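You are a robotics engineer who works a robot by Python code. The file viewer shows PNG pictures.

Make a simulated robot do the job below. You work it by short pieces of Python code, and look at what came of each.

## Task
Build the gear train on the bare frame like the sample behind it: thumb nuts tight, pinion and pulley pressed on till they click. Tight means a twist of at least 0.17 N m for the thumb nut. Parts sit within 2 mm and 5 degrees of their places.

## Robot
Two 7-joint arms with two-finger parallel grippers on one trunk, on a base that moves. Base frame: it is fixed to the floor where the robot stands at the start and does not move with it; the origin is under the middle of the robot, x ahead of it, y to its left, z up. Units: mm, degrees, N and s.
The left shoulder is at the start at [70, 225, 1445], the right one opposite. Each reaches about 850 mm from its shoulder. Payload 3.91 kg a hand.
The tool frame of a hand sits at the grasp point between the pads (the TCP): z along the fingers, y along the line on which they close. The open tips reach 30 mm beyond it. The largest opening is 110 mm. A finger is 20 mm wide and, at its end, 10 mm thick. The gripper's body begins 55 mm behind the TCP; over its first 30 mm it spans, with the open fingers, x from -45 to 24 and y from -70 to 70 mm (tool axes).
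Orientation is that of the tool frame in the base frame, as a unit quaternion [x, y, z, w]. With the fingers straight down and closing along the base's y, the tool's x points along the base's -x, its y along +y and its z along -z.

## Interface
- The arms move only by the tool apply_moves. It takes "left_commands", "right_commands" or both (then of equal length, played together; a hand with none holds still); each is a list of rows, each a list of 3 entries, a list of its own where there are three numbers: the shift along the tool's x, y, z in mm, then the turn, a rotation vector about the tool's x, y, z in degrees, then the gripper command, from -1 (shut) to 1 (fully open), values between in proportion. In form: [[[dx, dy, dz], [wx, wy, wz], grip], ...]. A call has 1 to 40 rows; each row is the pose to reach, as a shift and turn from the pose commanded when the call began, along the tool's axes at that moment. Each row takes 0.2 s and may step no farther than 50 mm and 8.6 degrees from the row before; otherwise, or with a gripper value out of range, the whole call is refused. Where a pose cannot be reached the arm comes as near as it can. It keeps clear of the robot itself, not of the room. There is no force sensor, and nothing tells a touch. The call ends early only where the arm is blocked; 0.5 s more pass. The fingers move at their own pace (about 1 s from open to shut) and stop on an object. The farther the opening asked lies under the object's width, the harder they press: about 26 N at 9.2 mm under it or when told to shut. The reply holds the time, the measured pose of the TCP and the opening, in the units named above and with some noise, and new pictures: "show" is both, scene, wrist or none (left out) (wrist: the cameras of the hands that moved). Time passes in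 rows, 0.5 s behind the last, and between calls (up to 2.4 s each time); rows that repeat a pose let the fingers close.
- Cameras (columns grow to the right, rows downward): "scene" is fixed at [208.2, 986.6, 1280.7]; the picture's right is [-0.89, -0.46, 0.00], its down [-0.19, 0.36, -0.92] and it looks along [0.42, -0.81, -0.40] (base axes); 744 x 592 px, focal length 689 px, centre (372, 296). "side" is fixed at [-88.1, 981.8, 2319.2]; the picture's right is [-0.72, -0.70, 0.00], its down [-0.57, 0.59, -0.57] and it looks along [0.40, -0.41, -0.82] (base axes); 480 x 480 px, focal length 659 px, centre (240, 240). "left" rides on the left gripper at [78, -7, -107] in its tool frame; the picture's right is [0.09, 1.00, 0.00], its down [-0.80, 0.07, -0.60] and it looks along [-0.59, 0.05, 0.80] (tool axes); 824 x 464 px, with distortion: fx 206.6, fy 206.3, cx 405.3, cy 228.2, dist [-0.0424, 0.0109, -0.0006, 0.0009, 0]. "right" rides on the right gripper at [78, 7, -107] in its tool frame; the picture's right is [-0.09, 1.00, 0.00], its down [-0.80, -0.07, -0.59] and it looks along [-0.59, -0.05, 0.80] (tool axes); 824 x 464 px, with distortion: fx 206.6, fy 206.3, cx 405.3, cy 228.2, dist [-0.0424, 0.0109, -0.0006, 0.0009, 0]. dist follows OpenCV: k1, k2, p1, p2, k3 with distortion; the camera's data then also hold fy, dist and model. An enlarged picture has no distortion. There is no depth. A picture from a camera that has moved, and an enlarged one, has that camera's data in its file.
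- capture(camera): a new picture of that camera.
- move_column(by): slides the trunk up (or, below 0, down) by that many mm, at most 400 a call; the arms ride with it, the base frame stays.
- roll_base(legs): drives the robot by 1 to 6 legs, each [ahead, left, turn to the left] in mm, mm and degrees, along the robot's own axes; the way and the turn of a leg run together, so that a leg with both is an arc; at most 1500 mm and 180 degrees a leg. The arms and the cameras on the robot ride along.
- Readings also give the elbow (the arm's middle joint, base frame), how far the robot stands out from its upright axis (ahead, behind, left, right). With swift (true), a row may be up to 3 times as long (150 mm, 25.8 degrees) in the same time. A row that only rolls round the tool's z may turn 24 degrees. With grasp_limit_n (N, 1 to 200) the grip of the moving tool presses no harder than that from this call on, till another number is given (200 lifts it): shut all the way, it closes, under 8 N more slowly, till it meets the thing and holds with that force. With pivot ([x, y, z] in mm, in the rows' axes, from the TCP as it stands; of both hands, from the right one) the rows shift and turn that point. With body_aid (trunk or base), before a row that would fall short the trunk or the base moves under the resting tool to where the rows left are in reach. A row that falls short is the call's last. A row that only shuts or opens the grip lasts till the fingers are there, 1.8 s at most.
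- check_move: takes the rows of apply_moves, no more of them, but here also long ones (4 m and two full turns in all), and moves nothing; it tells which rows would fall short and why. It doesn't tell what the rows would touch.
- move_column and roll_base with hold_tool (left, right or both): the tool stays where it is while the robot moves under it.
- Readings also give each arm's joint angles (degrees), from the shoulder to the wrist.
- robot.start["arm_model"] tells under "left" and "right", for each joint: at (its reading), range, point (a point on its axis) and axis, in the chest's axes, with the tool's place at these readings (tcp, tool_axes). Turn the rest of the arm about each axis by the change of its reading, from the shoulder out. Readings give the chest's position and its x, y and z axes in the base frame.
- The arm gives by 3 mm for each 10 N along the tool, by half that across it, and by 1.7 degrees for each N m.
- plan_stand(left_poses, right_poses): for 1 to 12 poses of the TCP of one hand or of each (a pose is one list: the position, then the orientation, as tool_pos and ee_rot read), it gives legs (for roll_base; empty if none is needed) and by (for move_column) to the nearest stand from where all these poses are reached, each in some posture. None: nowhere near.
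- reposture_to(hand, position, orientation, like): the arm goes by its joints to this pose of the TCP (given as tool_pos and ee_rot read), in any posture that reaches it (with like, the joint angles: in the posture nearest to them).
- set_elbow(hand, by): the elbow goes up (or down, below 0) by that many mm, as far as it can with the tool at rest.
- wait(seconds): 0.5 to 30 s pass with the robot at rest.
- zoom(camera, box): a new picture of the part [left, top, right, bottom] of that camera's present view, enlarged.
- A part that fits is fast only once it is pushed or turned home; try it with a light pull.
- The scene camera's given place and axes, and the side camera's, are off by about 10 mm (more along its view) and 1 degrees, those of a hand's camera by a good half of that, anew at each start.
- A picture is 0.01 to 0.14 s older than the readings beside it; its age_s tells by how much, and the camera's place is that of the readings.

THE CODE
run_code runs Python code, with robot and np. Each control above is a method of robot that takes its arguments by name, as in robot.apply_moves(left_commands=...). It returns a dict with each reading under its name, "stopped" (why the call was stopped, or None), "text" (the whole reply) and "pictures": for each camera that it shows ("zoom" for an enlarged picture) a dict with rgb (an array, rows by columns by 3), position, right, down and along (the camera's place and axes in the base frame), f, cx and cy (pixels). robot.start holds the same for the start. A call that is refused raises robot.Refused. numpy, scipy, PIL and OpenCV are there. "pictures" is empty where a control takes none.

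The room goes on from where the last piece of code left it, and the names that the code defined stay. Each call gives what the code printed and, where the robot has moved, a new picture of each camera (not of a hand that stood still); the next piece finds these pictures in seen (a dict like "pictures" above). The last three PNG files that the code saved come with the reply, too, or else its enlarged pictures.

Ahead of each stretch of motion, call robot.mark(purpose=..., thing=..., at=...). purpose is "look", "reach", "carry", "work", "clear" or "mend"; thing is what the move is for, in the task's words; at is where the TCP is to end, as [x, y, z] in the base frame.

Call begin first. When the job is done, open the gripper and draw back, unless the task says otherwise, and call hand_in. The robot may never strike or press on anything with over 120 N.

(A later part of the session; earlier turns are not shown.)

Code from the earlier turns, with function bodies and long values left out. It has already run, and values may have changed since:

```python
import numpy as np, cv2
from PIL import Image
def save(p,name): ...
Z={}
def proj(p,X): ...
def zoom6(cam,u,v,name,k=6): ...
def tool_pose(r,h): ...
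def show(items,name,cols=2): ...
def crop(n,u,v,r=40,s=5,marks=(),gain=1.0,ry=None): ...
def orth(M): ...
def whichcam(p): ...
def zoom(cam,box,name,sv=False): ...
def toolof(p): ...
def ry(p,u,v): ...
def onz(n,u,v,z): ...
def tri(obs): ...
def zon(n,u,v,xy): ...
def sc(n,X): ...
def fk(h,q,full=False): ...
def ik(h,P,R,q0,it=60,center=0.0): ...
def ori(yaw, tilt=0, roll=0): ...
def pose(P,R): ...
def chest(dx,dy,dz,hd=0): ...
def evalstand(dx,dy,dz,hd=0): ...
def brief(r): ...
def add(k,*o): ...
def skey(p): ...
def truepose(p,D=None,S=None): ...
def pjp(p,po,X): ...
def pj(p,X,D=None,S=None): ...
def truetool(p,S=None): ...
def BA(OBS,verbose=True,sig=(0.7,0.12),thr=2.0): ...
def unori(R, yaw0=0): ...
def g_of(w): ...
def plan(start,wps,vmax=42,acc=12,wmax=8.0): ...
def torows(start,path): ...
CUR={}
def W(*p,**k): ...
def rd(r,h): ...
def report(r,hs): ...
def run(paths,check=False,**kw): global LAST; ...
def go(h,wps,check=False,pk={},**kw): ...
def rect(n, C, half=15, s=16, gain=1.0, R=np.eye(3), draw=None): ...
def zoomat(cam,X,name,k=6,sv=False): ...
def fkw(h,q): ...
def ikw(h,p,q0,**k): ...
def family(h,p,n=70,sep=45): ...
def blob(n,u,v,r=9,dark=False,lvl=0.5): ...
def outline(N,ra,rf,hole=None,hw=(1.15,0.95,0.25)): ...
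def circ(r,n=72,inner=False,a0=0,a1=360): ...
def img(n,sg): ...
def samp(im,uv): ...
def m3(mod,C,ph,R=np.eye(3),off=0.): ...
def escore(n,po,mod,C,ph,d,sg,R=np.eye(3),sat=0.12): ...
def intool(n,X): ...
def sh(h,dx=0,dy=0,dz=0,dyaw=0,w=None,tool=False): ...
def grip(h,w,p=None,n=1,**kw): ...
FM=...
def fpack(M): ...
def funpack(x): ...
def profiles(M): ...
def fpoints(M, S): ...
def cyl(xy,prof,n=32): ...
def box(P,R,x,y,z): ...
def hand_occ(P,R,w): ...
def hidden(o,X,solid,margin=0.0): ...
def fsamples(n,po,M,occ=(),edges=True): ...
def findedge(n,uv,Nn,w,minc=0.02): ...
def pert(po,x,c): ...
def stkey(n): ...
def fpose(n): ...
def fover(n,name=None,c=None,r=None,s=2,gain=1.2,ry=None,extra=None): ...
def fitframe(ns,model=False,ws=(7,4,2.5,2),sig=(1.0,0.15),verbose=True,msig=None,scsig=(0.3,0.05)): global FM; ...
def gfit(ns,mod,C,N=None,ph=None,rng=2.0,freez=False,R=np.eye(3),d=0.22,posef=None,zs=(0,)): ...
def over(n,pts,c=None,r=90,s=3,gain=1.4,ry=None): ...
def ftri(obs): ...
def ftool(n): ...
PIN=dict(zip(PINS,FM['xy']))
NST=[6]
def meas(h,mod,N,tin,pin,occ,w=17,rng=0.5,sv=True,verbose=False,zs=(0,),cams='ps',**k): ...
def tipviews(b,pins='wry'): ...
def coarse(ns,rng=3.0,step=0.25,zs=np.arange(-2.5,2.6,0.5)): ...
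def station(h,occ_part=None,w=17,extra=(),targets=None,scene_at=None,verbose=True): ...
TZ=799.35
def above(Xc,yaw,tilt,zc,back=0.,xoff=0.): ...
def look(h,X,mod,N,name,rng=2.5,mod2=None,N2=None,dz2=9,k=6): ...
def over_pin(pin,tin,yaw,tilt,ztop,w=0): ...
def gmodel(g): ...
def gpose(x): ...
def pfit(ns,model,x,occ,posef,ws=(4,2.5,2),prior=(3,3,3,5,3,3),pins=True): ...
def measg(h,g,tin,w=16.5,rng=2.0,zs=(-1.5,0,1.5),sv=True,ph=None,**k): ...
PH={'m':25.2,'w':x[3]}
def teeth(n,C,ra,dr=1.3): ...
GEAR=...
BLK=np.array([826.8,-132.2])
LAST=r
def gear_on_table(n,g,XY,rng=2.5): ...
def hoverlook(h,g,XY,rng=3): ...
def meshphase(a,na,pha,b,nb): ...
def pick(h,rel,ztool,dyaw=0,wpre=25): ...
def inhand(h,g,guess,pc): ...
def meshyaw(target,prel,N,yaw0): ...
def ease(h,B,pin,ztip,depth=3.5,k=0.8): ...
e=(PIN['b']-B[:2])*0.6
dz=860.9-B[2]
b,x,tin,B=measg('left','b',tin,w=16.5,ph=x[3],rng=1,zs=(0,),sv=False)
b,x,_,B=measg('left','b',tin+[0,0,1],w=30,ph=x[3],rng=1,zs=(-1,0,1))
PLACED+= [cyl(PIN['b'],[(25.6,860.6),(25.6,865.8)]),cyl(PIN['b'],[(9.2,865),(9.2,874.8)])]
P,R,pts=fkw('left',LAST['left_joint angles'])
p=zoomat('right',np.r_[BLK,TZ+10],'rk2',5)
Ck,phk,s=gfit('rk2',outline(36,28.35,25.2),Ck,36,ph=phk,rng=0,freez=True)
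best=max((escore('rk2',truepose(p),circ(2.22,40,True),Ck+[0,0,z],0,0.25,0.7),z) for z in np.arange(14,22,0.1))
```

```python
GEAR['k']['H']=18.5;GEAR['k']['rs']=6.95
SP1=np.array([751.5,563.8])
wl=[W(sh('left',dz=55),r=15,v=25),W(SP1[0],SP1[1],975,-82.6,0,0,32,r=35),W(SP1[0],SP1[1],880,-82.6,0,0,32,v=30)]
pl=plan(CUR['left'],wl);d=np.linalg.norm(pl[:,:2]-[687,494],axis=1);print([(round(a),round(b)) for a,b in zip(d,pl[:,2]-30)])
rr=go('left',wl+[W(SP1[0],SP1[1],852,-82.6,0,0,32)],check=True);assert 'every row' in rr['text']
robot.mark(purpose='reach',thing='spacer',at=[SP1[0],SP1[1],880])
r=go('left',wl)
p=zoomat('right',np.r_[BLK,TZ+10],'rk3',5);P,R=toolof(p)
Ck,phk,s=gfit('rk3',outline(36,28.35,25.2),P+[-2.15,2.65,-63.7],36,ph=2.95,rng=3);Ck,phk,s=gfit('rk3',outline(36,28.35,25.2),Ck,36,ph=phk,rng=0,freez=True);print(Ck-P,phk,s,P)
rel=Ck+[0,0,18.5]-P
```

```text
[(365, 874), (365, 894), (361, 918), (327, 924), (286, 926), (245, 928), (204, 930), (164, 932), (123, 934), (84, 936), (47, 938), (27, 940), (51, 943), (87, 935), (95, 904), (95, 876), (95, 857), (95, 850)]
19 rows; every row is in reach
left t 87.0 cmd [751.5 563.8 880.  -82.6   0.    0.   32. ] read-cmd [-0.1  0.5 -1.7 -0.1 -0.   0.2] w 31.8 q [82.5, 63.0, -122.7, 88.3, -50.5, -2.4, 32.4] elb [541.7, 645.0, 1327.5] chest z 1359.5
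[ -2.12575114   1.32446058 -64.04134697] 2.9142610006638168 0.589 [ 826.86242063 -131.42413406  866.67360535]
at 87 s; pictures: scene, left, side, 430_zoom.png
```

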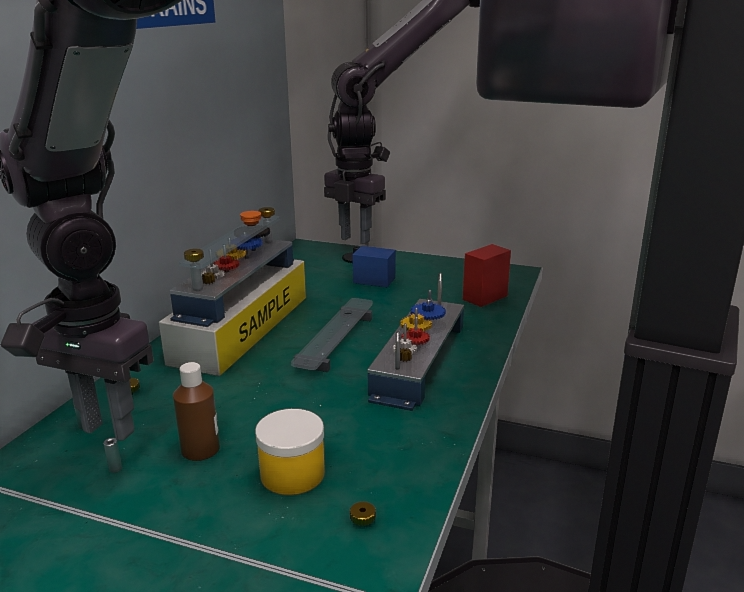

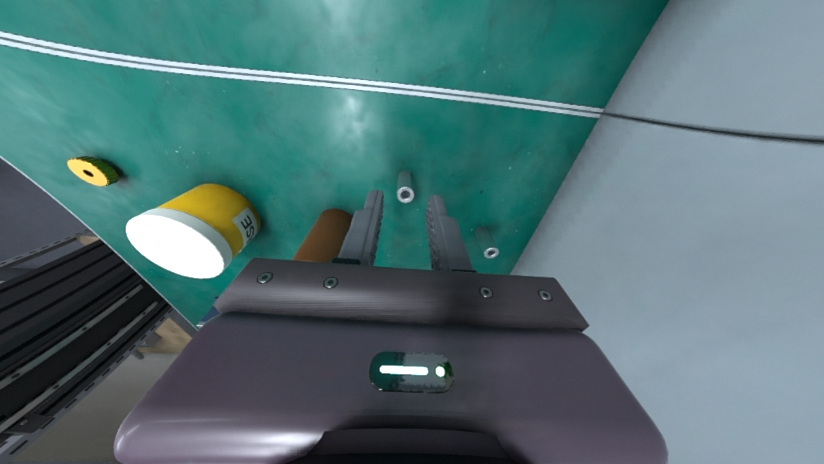

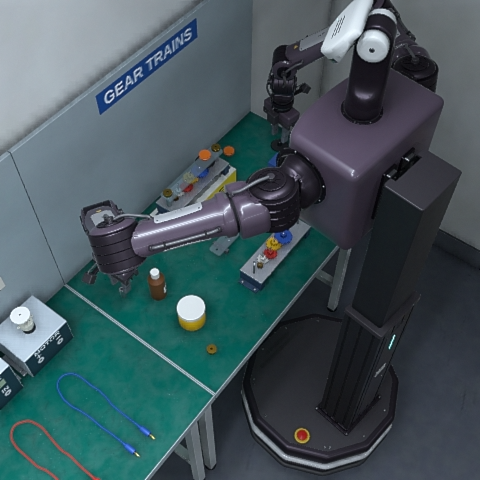

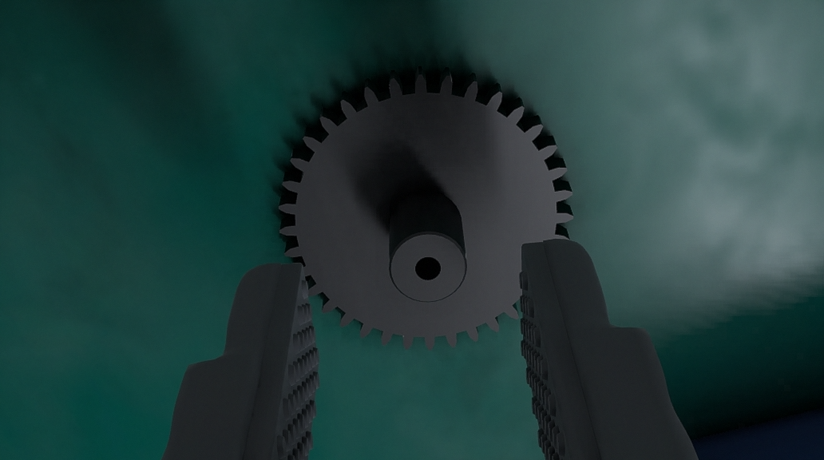

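```python
robot.mark(purpose='reach',thing='black gear',at=sh('right',rel[0],rel[1],rel[2]+14.3)[:3].tolist())
r=pick('right',rel,14.3,wpre=24)
tin,prel=inhand('right','k',np.array([0,0,14.8]),2.92)
tp=meshphase('b',10,PH['b'],'k',36);yw=meshyaw(tp,prel,36,100);print(tp,yw)
wps=[W(sh('right',dz=112),r=45),W(over_pin('k',tin,yw,0,933),r=12),W(over_pin('k',tin,yw,0,881.06+23.5+4),v=10)]
for w in wps[1:]: w['p'][:4]-=[0.3,-0.4,-0.5,-0.15]
rr=go('right',wps,check=True)
```

```text
right t 89.2 cmd [ 824.7 -130.9  836.8   85.     0.     0.     0. ] read-cmd [ 0.1 -0.9 -0.7  0.2 -0.1 -0.1] w 12.6 q [77.5, 39.1, -123.6, 72.8, -47.5, 1.8, 42.6] elb [638.0, -238.5, 1295.5] chest z 1359.5
in hand [ 823.55 -130.97  819.97    2.79    0.03    0.09] (455, 0.38) in tool [ 0.15  0.   14.58] phase-yaw -82.42
7.422682814459279 99.84139829292941
16 rows; every row is in reach
at 89 s; pictures: scene, right, side, o.png
```

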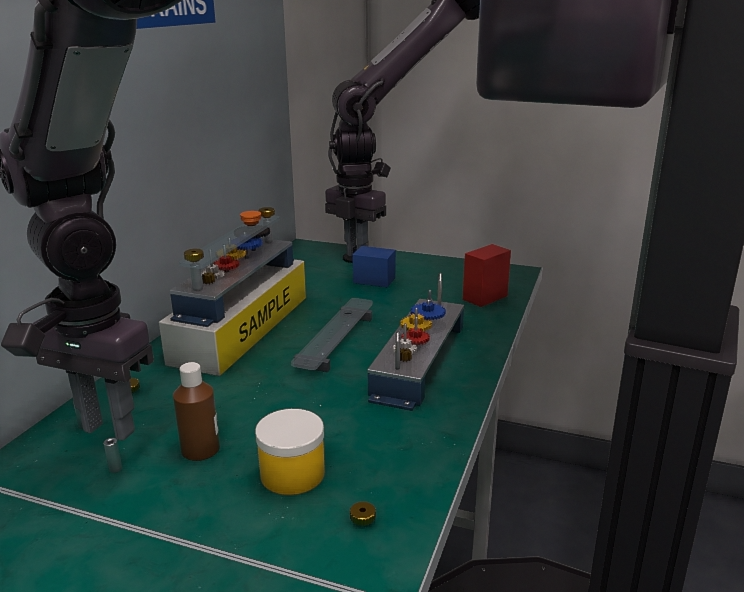

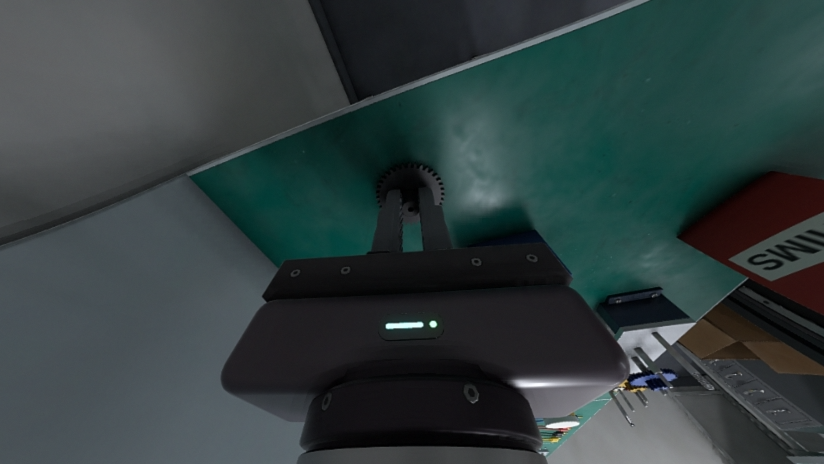

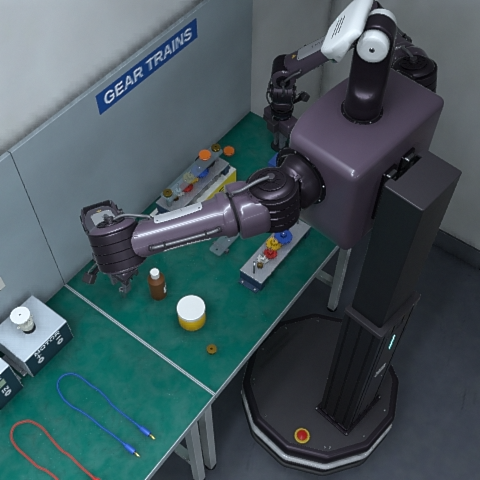

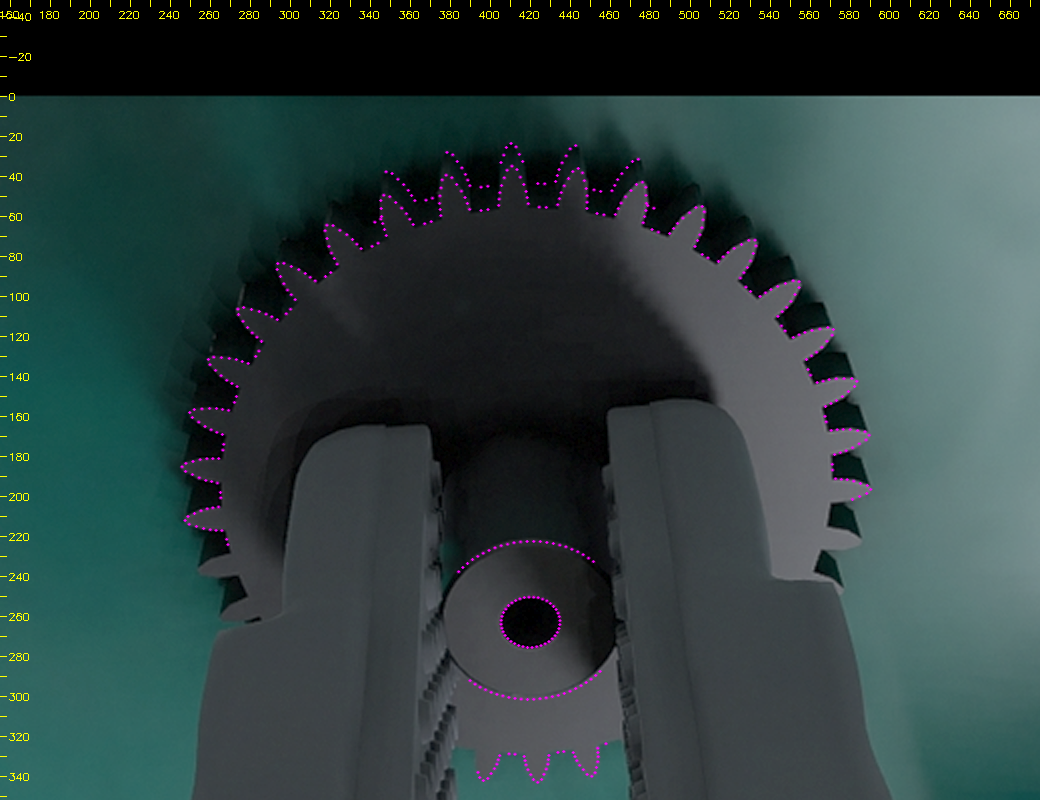

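```python
robot.mark(purpose='carry',thing='black gear',at=over_pin('k',tin,yw,0,891)[:3].tolist())
r=go('right',wps)
b,x,tin,B=measg('right','k',tin,w=13,ph=prel+yw)
Image.fromarray(np.vstack([fover(b+'f0',s=1),fover(b+'f1',s=1)])).save('o2.png')
```

```text
right t 92.8 cmd [562.7 124.  923.6 100.    0.    0.    0. ] read-cmd [-0.2 -0.8 -0.4 -0.   0.1 -0.2] w 12.6 q [77.6, 13.9, -119.0, 120.4, -67.6, -26.2, 94.6] elb [687.4, -117.5, 1290.6] chest z 1359.0
r40 coarse [ 1.  -1.   0.5] 0.61 edges 120 median px 0.17 good 0.96
r40 (940, 0.3) top [563.88 122.7  908.76] ph 17.7 wheel ph 7.68 tilt [0.19 0.27] bottom err [ 0.77 -0.71] z 885.26 | tool [563.81 123.23 922.68] [100.17  -0.01  -0.27] tool-cmd [ 1.13 -0.8  -0.95] in [ 0.53 -0.04 13.92]
at 93 s; pictures: scene, right, side, o.png, o2.png
```

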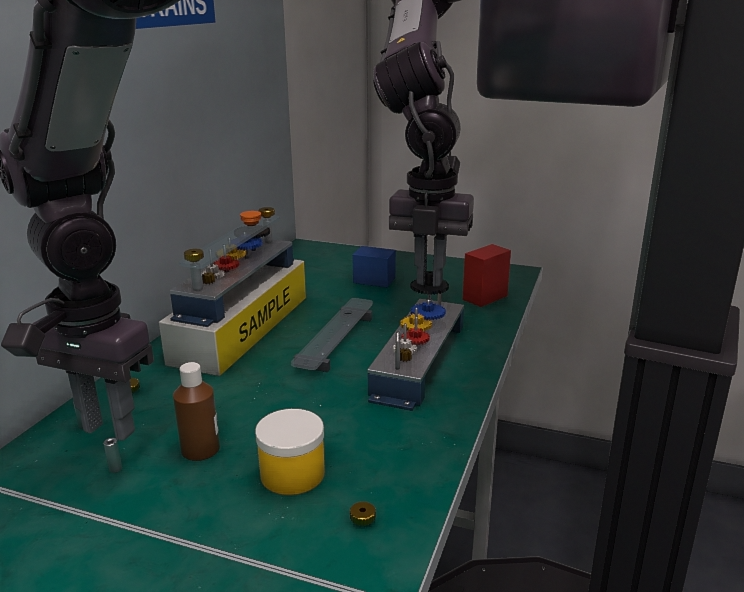

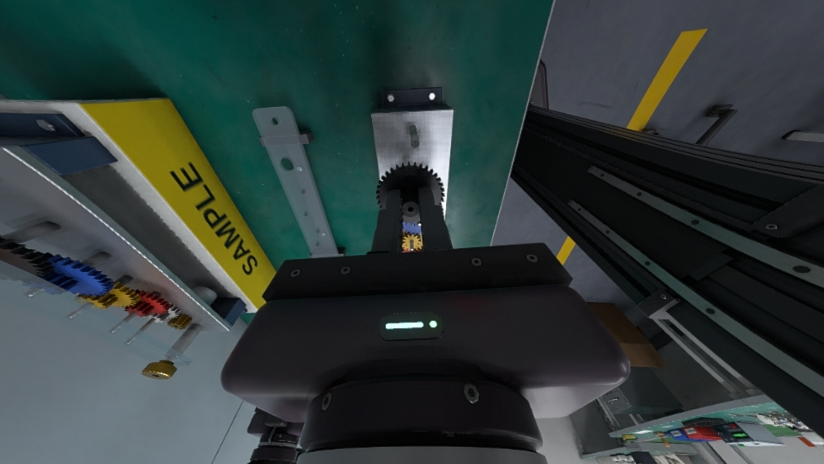

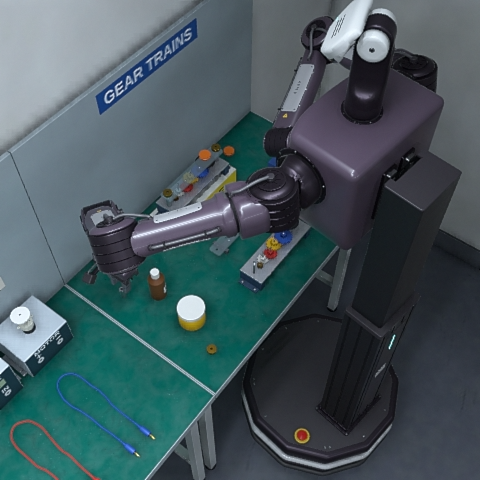

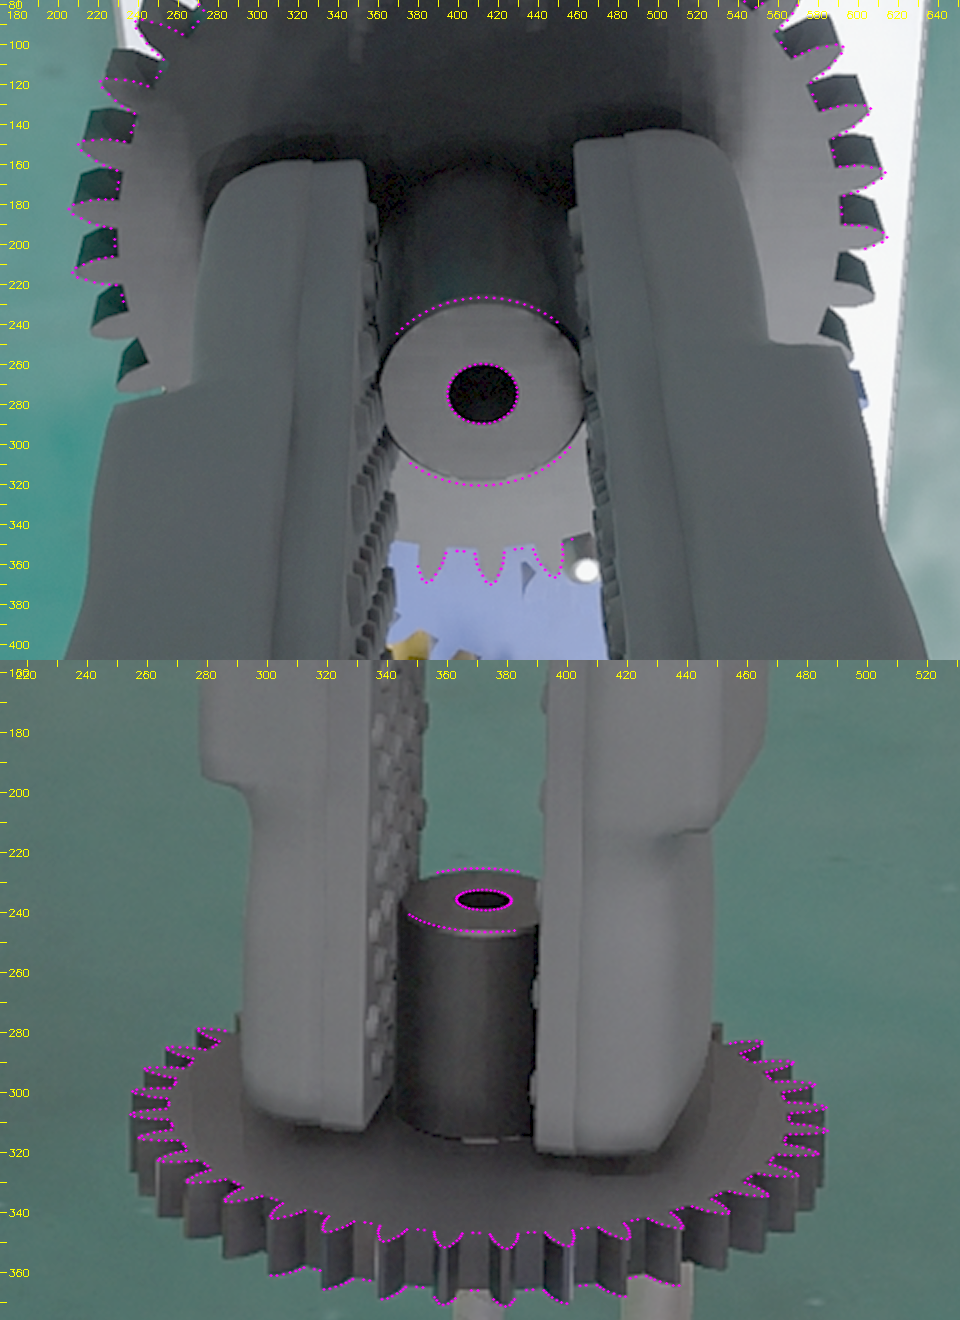

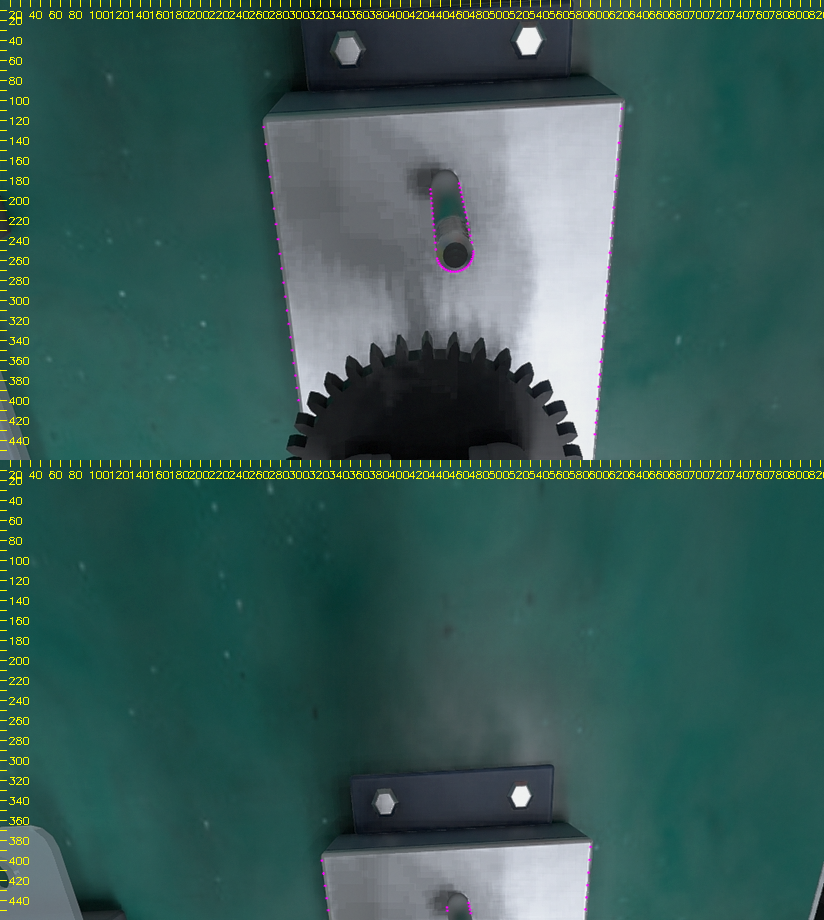

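```python
r=ease('right',B,'k',881.06,k=1.0,depth=3)
b,x,tin,B=measg('right','k',tin,w=13,ph=x[3],rng=1,zs=(0,),sv=False);save(Z[b+'s'],'o.png')
```

```text
right t 93.7 cmd [561.9 124.7 916.4 100.    0.    0.    0. ] read-cmd [-0.1 -0.6 -0.5  0.1 -0.1 -0.2] w 12.6 q [76.9, 13.5, -119.5, 119.4, -67.1, -26.7, 94.1] elb [685.2, -115.3, 1284.4] chest z 1359.1
r41 coarse [ 1.   -0.25  0.  ] 0.58 edges 122 median px 0.16 good 0.94
r41 (943, 0.29) top [563.19 123.96 902.79] ph 17.6 wheel ph 7.63 tilt [0.03 0.26] bottom err [0.08 0.49] z 879.29 | tool [563.14 124.48 916.78] [100.12  -0.13  -0.32] tool-cmd [ 1.24 -0.26  0.34] in [ 0.49 -0.03 13.98]
at 94 s; pictures: scene, right, side, o.png
```

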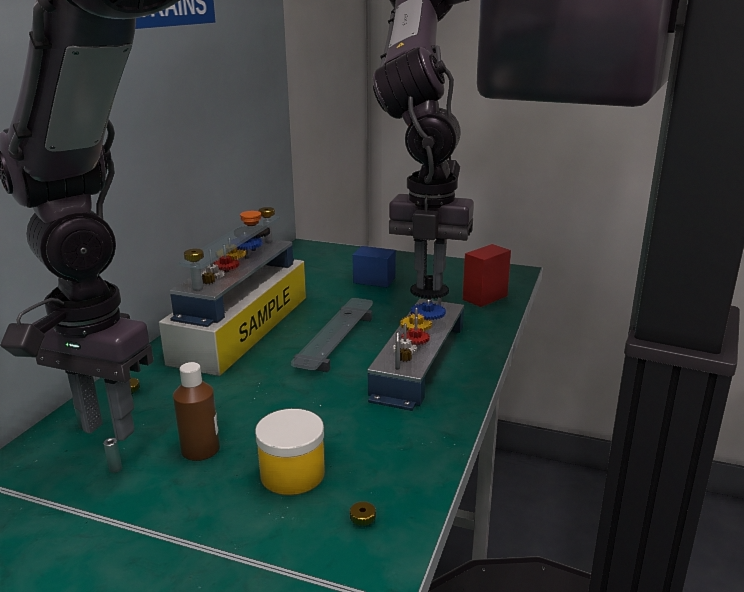

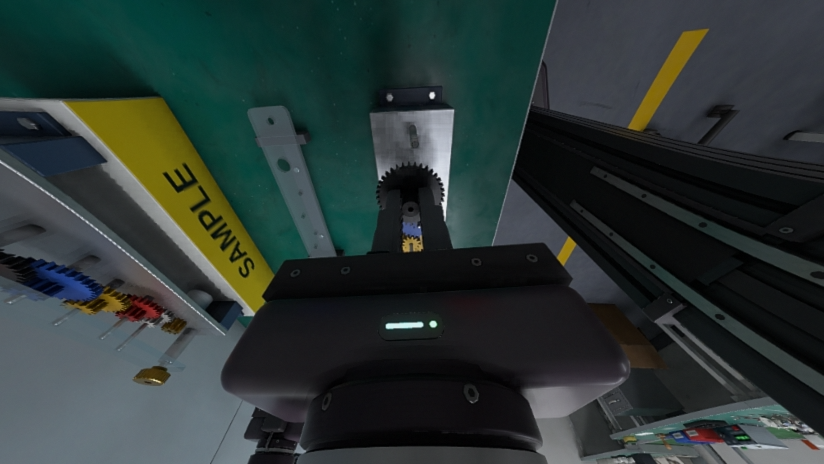

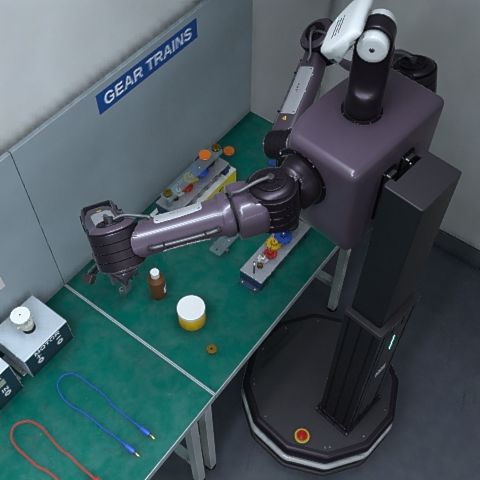

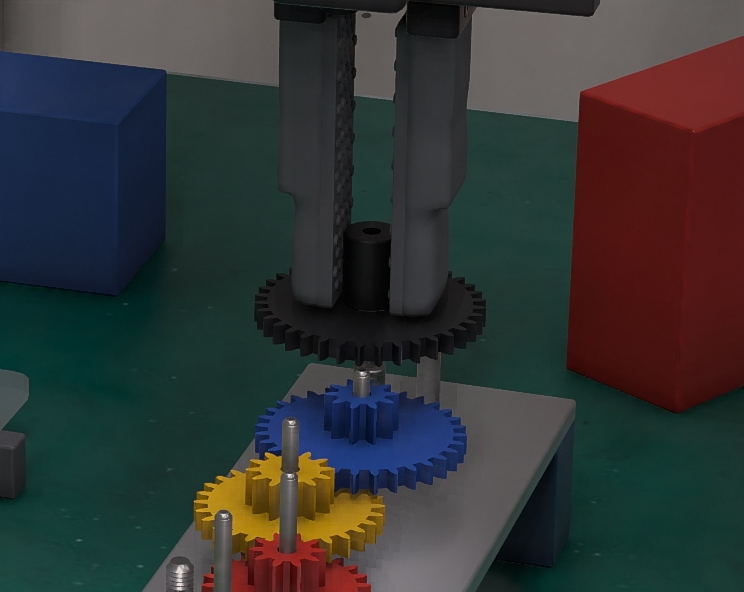

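```python
r=go('right',[W(sh('right',0,-0.3,-11.8,-0.2),v=3)])
b,x,tin,B=measg('right','k',tin,w=13,ph=x[3],rng=1,zs=(0,),sv=False)
assert B[2]<869.5
robot.mark(purpose='clear',thing='black gear',at=sh('right',dz=50)[:3].tolist())
r=grip('right',30)
b,x,_,B=measg('right','k',tin+[0,0,0.5],w=30,ph=x[3],rng=1,zs=(-1,0,1));PH['k']=x[3]
PLACED+= [cyl(PIN['k'],[(28.6,867.1),(28.6,872.3)]),cyl(PIN['k'],[(7.2,872),(7.2,890.8)])]
zoomat('right',[686,190,820],'r_cov',3,True)
```

```text
right t 94.9 cmd [561.9 124.4 904.6  99.8   0.    0.    0. ] read-cmd [-0.9  0.1 -0.5  0.3 -0.1 -0.2] w 12.6 q [75.5, 13.4, -120.6, 117.5, -65.5, -27.8, 92.3] elb [686.2, -114.4, 1272.5] chest z 1359.1
r42 coarse [ 0.5 -1.   1. ] 0.62 edges 134 median px 0.16 good 0.97
r42 (828, 0.28) top [563.06 123.77 890.53] ph 17.6 wheel ph 7.61 tilt [0.05 0.29] bottom err [-0.07  0.31] z 867.03 | tool [563.05 124.18 904.69] [100.05  -0.09  -0.31] tool-cmd [ 1.14 -0.26  0.06] in [ 0.38 -0.01 14.16]
right t 95.6 cmd [561.9 124.4 904.6  99.8   0.    0.   30. ] read-cmd [-1.2  0.3  0.1 -0.1 -0.2 -0.3] w 29.6 q [75.3, 13.5, -120.5, 117.5, -65.5, -27.9, 92.7] elb [682.5, -111.5, 1272.5] chest z 1359.0
r43 coarse [ 1.5 -1.5  0. ] 0.58 edges 140 median px 0.18 good 0.93
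r43 (742, 0.39) top [562.81 123.71 890.5 ] ph 17.2 wheel ph 7.16 tilt [0.19 0.11] bottom err [-0.24  0.3 ] z 867.0 | tool [562.53 124.12 904.21] [99.59  0.02 -0.37] tool-cmd [ 0.62 -0.32 -0.43] in [ 0.46 -0.29 13.71]
at 96 s; pictures: scene, right, side, o.png, r_cov.png
```

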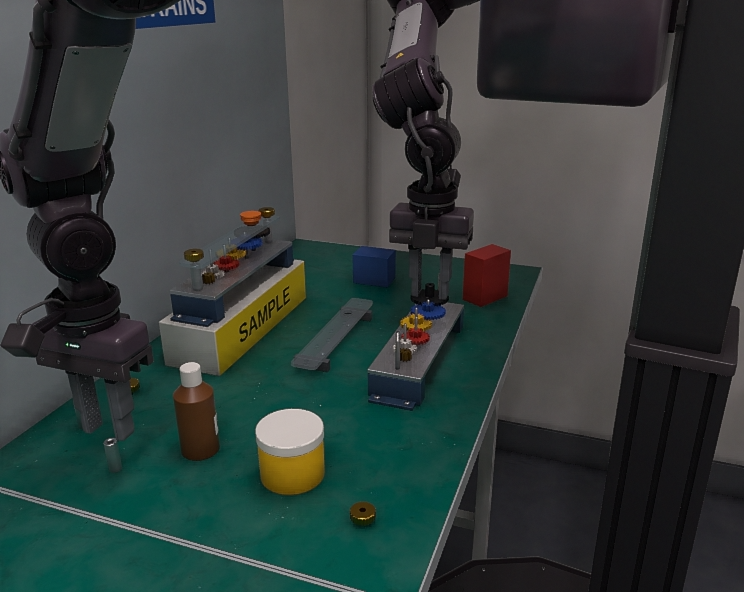

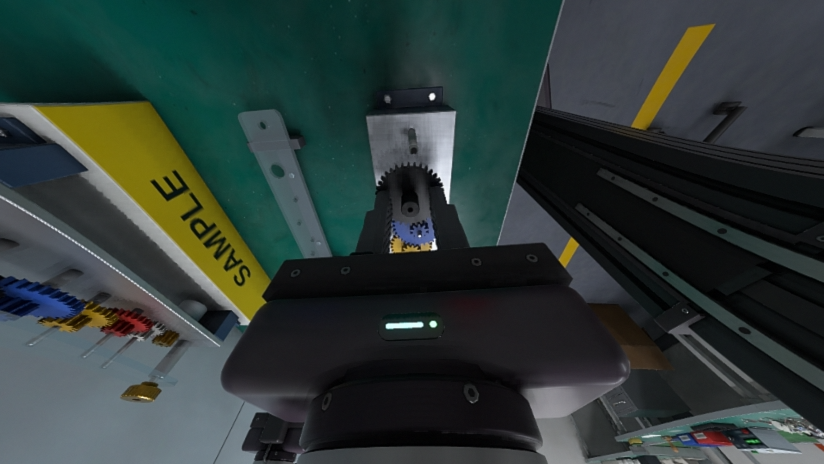

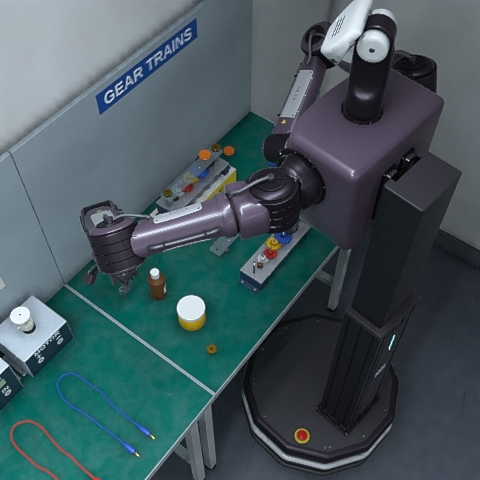

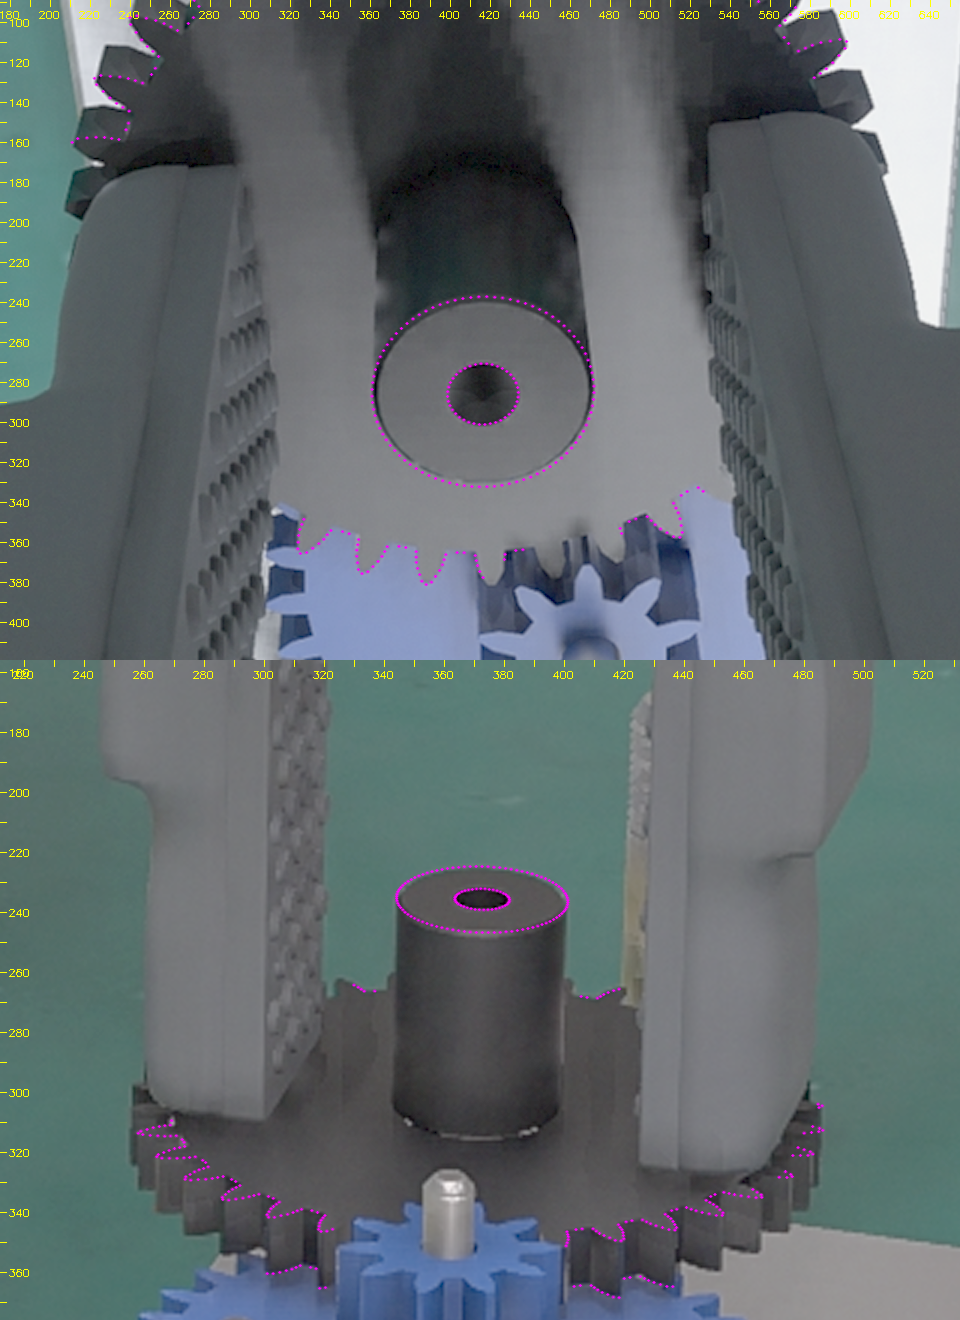

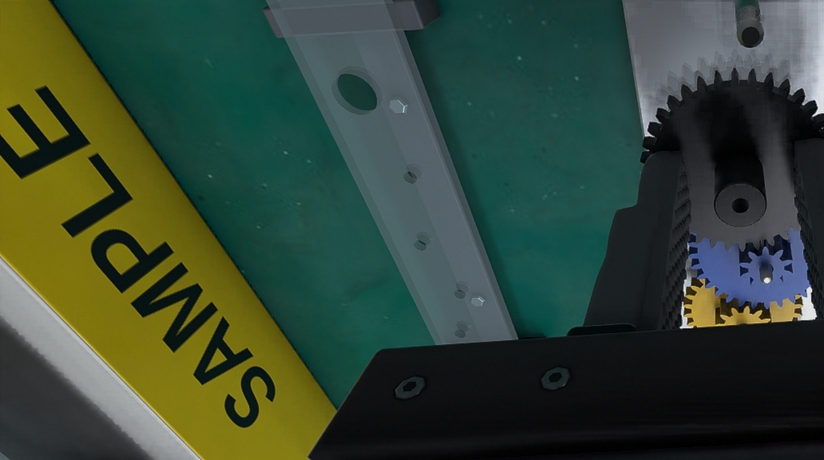

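```python
PUL=np.array([917.2,2.6])
wr=[W(sh('right',dz=50),r=15,v=25),W(PUL[0]-22,PUL[1]-3,955,7.4,0,0,50,r=45),W(PUL[0]-5,PUL[1]-0.6,862,7.4,0,0,50,v=25)]
rr=go('right',wr+[W(PUL[0],PUL[1],833,7.4,0,0,50)],check=True);assert 'every row' in rr['text']
robot.mark(purpose='reach',thing='pulley',at=wr[-1]['p'][:3].tolist())
r=go('right',wr)
zoomat('left',np.r_[SP1,825],'lsp1',6,True);zoomat('right',np.r_[PUL,808],'rpul2',6,True);zoomat('side',[940,0,950],'sdw',3,True)
```

```text
20 rows; every row is in reach
right t 99.9 cmd [912.2   2.  862.    7.4   0.    0.   50. ] read-cmd [-1.4  1.1 -0.4 -0.1 -0.   0.1] w 49.8 q [71.2, 13.2, -107.2, 42.6, -61.9, 2.6, 115.9] elb [677.9, -110.4, 1261.5] chest z 1361.7
at 100 s; pictures: scene, right, side, lsp1.png, rpul2.png, sdw.png
```

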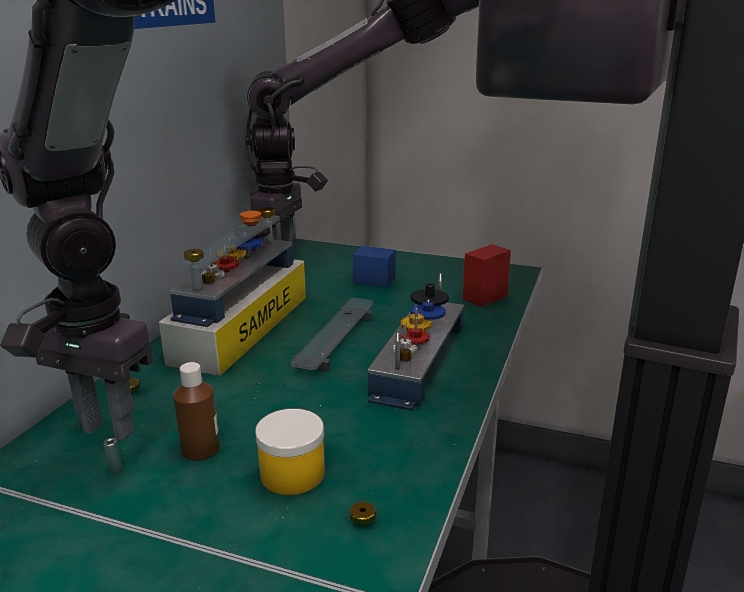

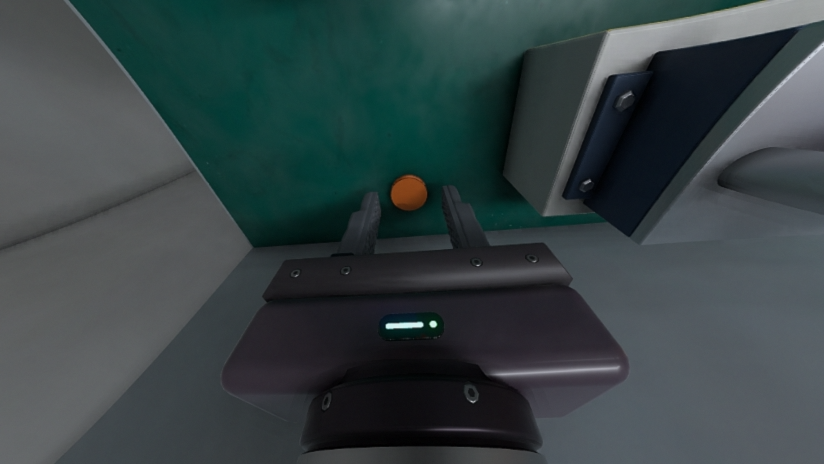

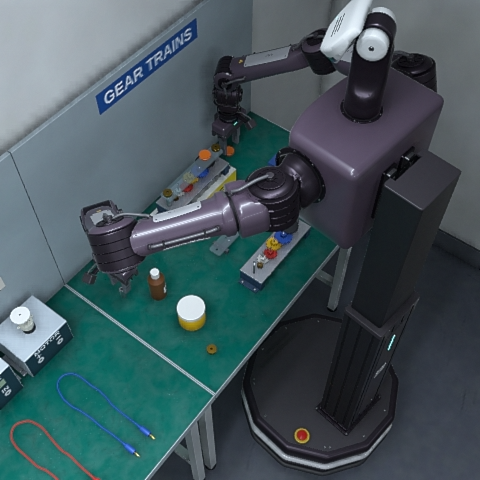

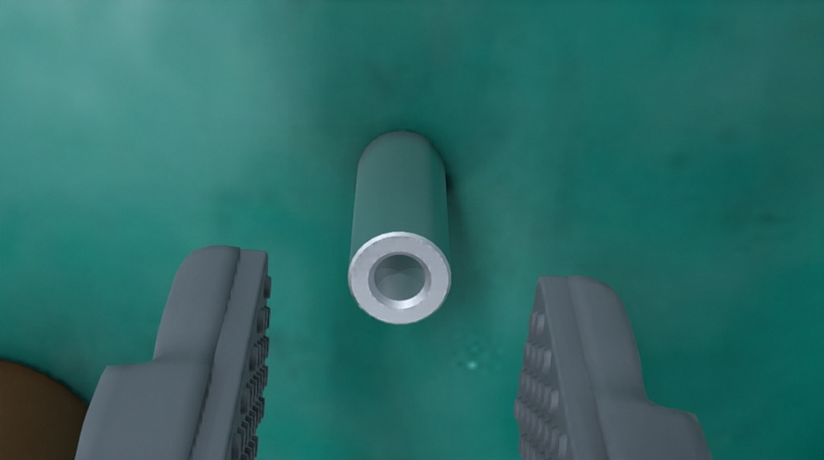

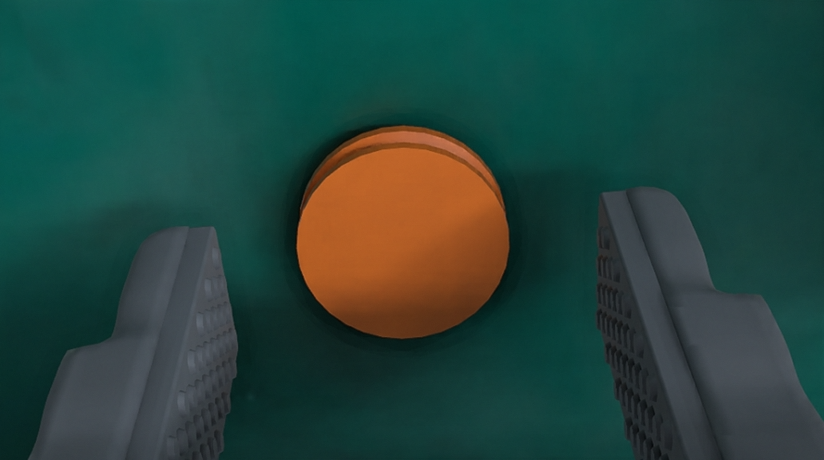

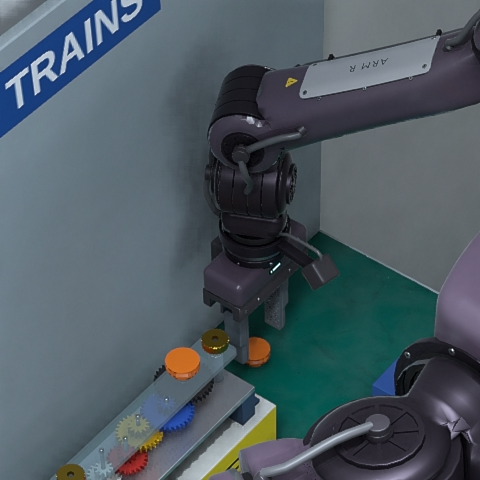

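```python
def rsamples(mod,C,R,o):
    d=R.T@(o-C);a0=np.arctan2(d[1],d[0]);D=np.hypot(d[0],d[1]);P=[];T=[]
    for r_,z,mode in mod['circles']:
        lo,hi={'full':(-180,180),'near':(-75,75),'far':(100,260)}[mode] if isinstance(mode,str) else mode
        for a in a0+np.radians(np.linspace(lo,hi,max(8,int((hi-lo)/360*r_*2*np.pi/0.5)),endpoint=False)):
            P.append([r_*np.cos(a),r_*np.sin(a),z]);T.append([-np.sin(a),np.cos(a),0])
    for r_,z0,z1 in mod['sides']:
        da=np.arccos(min(1,r_/D))
        for s in (1,-1):
            for z in np.arange(min(z0,z1),max(z0,z1),0.6): P.append([r_*np.cos(a0+s*da),r_*np.sin(a0+s*da),z]);T.append([0,0,1])
    return np.array(P),np.array(T,float)
def rfit(ns,mod,x,occ,posef,ws=(5,3,2),prior=(3,3,3,1,3,3),pins=True,search=0,zs=(0,)):
    x=np.array(x,float);ps=np.array(prior,float)
    def prep(x,n):
        C,R=gpose(x);po=posef(n);P,T=rsamples(mod.get(Z[n]['cam'],mod),C,R,po[0]);X=P@R.T+C;ok=np.ones(len(X),bool)
        for s in occ: ok&=~hidden(po[0],X,s,0.2)
        if pins:
            for j,prof in profiles(FM):
                if np.linalg.norm(FM['xy'][j]-C[:2])>6: ok&=~hidden(po[0],X,cyl(FM['xy'][j],prof,10),0.1)
                else: ok&=~(hidden(po[0],X,cyl(FM['xy'][j],prof,10),0.1))
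        uv=pjp(Z[n],po,X);t=pjp(Z[n],po,X+0.05*T@R.T)-uv;t/=np.linalg.norm(t,axis=1,keepdims=True)+1e-12
        H,Wd=Z[n]['rgb'].shape[:2];ok&=(uv[:,0]>6)&(uv[:,0]<Wd-6)&(uv[:,1]>6)&(uv[:,1]<H-6)
        return po,P[ok],X[ok],uv[ok],np.c_[t[:,1],-t[:,0]][ok]
    if search:
        g=np.arange(-search,search+.01,0.25);Tg=np.array([(a,b,c) for a in g for b in g for c in zs]);tot=np.zeros(len(Tg))
        for n in ns:
            po,P,X,uv,Nn=prep(x,n);J=np.stack([pjp(Z[n],po,X+e*0.1)-uv for e in np.eye(3)],-1)/0.1
            im=img(n,1.2);gy,gx=np.gradient(im,axis=(0,1));H,Wd=im.shape[:2]
            for i in range(len(P)):
                p=uv[i]+Tg@J[i].T;u=np.clip(p[:,0].astype(int),0,Wd-1);v=np.clip(p[:,1].astype(int),0,H-1)
                e=np.linalg.norm(gx[v,u]*Nn[i,0]+gy[v,u]*Nn[i,1],axis=1);tot+=e/(e+0.04)/len(P)
        x[:3]+=Tg[(tot-0.002*(Tg**2).sum(1)).argmax()];ws=(3,2,2)
    x0=x.copy()
    for w in ws:
        E={}
        for n in ns:
            po,P,X,uv,Nn=prep(x,n)
            if len(P)==0: continue
            e,ok,wt=findedge(n,uv,Nn,w if Z[n]['cam']!='scene' else max(1.5,w*0.6),0.012);E[n]=(po,P[ok],e[ok],Nn[ok],wt[ok],P)
        def f(x):
            C,R=gpose(x);return np.concatenate([((pjp(Z[n],po,P@R.T+C)-e)*N2).sum(1) for n,(po,P,e,N2,wt,_) in E.items()])
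        wt=np.concatenate([v[4] for v in E.values()])
        for it in range(5):
            r=f(x);J=np.stack([(f(x+1e-3*e)-r)/1e-3 for e in np.eye(6)],1);c=max(0.5,w/4 if it<2 else 0.5);Wt=wt**2/(1+(r/c)**2)
            x=x-np.linalg.solve(J.T@(J*Wt[:,None])+np.diag(1/ps**2),J.T@(Wt*r)+(x-x0)/ps**2)
    C,R=gpose(x)
    return x,{n:v[5]@R.T+C for n,v in E.items()},(len(r),round(float(np.median(np.abs(r))),2))
tp_=lambda n:truepose(Z[n])
C=onz('lsp1',399.5,278,TZ+36);print(C,[ (round(r_,2),round(escore('lsp1',tp_('lsp1'),circ(r_,60),C,0,0.12,0.6),2)) for r_ in np.arange(3.0,7.4,0.15)])
SPM=dict(circles=[(4.2,0,'full'),(6.98,-0.45,'far'),(6.98,-35.6,'near')],sides=[(6.98,-2,-34)],H=36,r=7)
x,vis,st=rfit(['lsp1'],SPM,np.r_[C,0,0,0],[],tp_,prior=(3,3,1,1,.2,.2),pins=False);P,R=toolof(Z['lsp1']);print(x,st,x[:3]-P)
show([over('lsp1',[vis['lsp1']],r=130,s=3)],'o.png',1)
```

```text
[750.4775155  561.75877815 835.35      ] [(3.0, 0.06), (3.15, 0.1), (3.3, 0.39), (3.45, 0.56), (3.6, 0.48), (3.75, 0.23), (3.9, 0.24), (4.05, 0.28), (4.2, 0.23), (4.35, 0.19), (4.5, 0.19), (4.65, 0.17), (4.8, 0.12), (4.95, 0.07), (5.1, 0.04), (5.25, 0.03), (5.4, 0.03), (5.55, 0.03), (5.7, 0.04), (5.85, 0.05), (6.0, 0.07), (6.15, 0.15), (6.3, 0.2), (6.45, 0.19), (6.6, 0.28), (6.75, 0.5), (6.9, 0.66), (7.05, 0.64), (7.2, 0.45), (7.35, 0.28)]
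[750.39802921 562.17080071 836.78939045  -0.00015907   0.29367888
   0.09652834] (231, 0.18) [ -0.05568112   0.25330855 -43.36459397]
at 100 s; pictures: o.png
```

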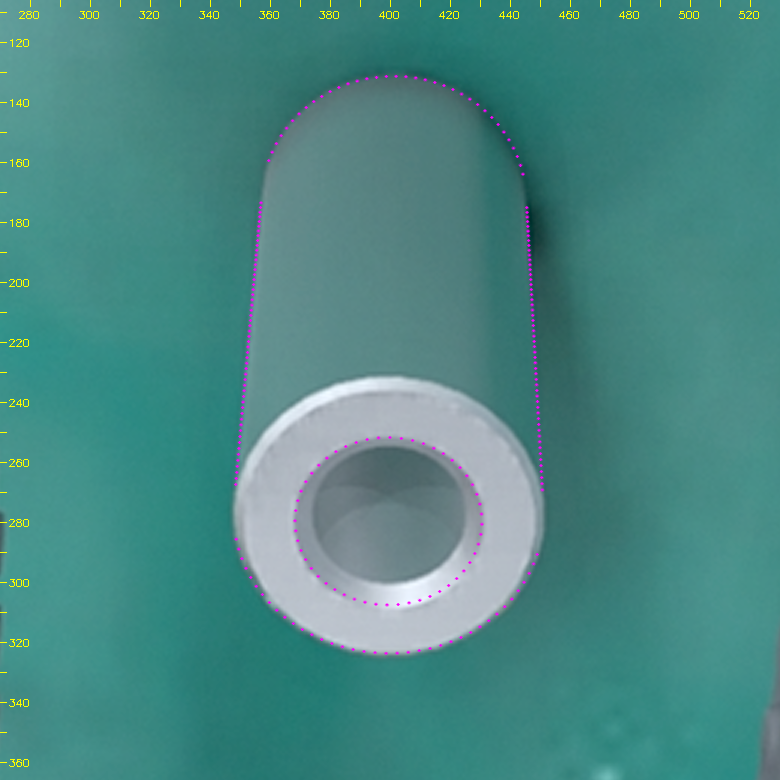

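```python
robot.mark(purpose='reach',thing='spacer',at=sh('left',0,0.25,-27)[:3].tolist())
r=pick('left',[-0.05,0.25,-44.0],16.5,wpre=24)
def inhandr(h,mod,guess,k=6):
    NST[0]+=1;n=f'{h[0]}{NST[0]}g';p=zoomat(h,CUR[h][:3]-[0,0,guess[2]+mod['H']/2],n,k);P,R=toolof(p)
    x,vis,st=rfit([n],mod,np.r_[P+R@guess,0,0,0],hand_occ(P,R,LAST[h+'_gripper_width']+1),tp_,prior=(3,3,1,1,.5,.5),pins=False,search=2.5)
    print('in hand',x.round(2),st,'in tool',(R.T@(x[:3]-P)).round(2));show([over(n,[vis[n]],r=170,s=2)],'o.png',1);return R.T@(x[:3]-P)
tin=inhandr('left',SPM,np.array([0,0,17.]))
wps=[W(sh('left',dz=122),r=25),W(over_pin('postR',tin,-80,0,950),r=12),W(over_pin('postR',tin,-80,0,892.1+36+4),v=10)]
for w in wps[1:]: w['p'][:4]-=[1.2,0.4,0.3,0]
rr=go('left',wps+[W(over_pin('postR',tin,-80,0,876))],check=True)
```

```text
left t 102.1 cmd [751.4 564.  852.5 -82.6   0.    0.    0. ] read-cmd [-1.2  1.2 -0.8 -0.3 -0.  -0. ] w 12.8 q [77.9, 60.1, -122.8, 84.0, -46.1, -2.0, 31.7] elb [553.3, 637.4, 1316.3] chest z 1361.7
in hand [750.31 563.37 836.62  -0.     0.4    0.17] (107, 0.26) in tool [-1.4  -0.03 16.38]
23 rows; every row is in reach
at 102 s; pictures: scene, left, side, o.png
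```

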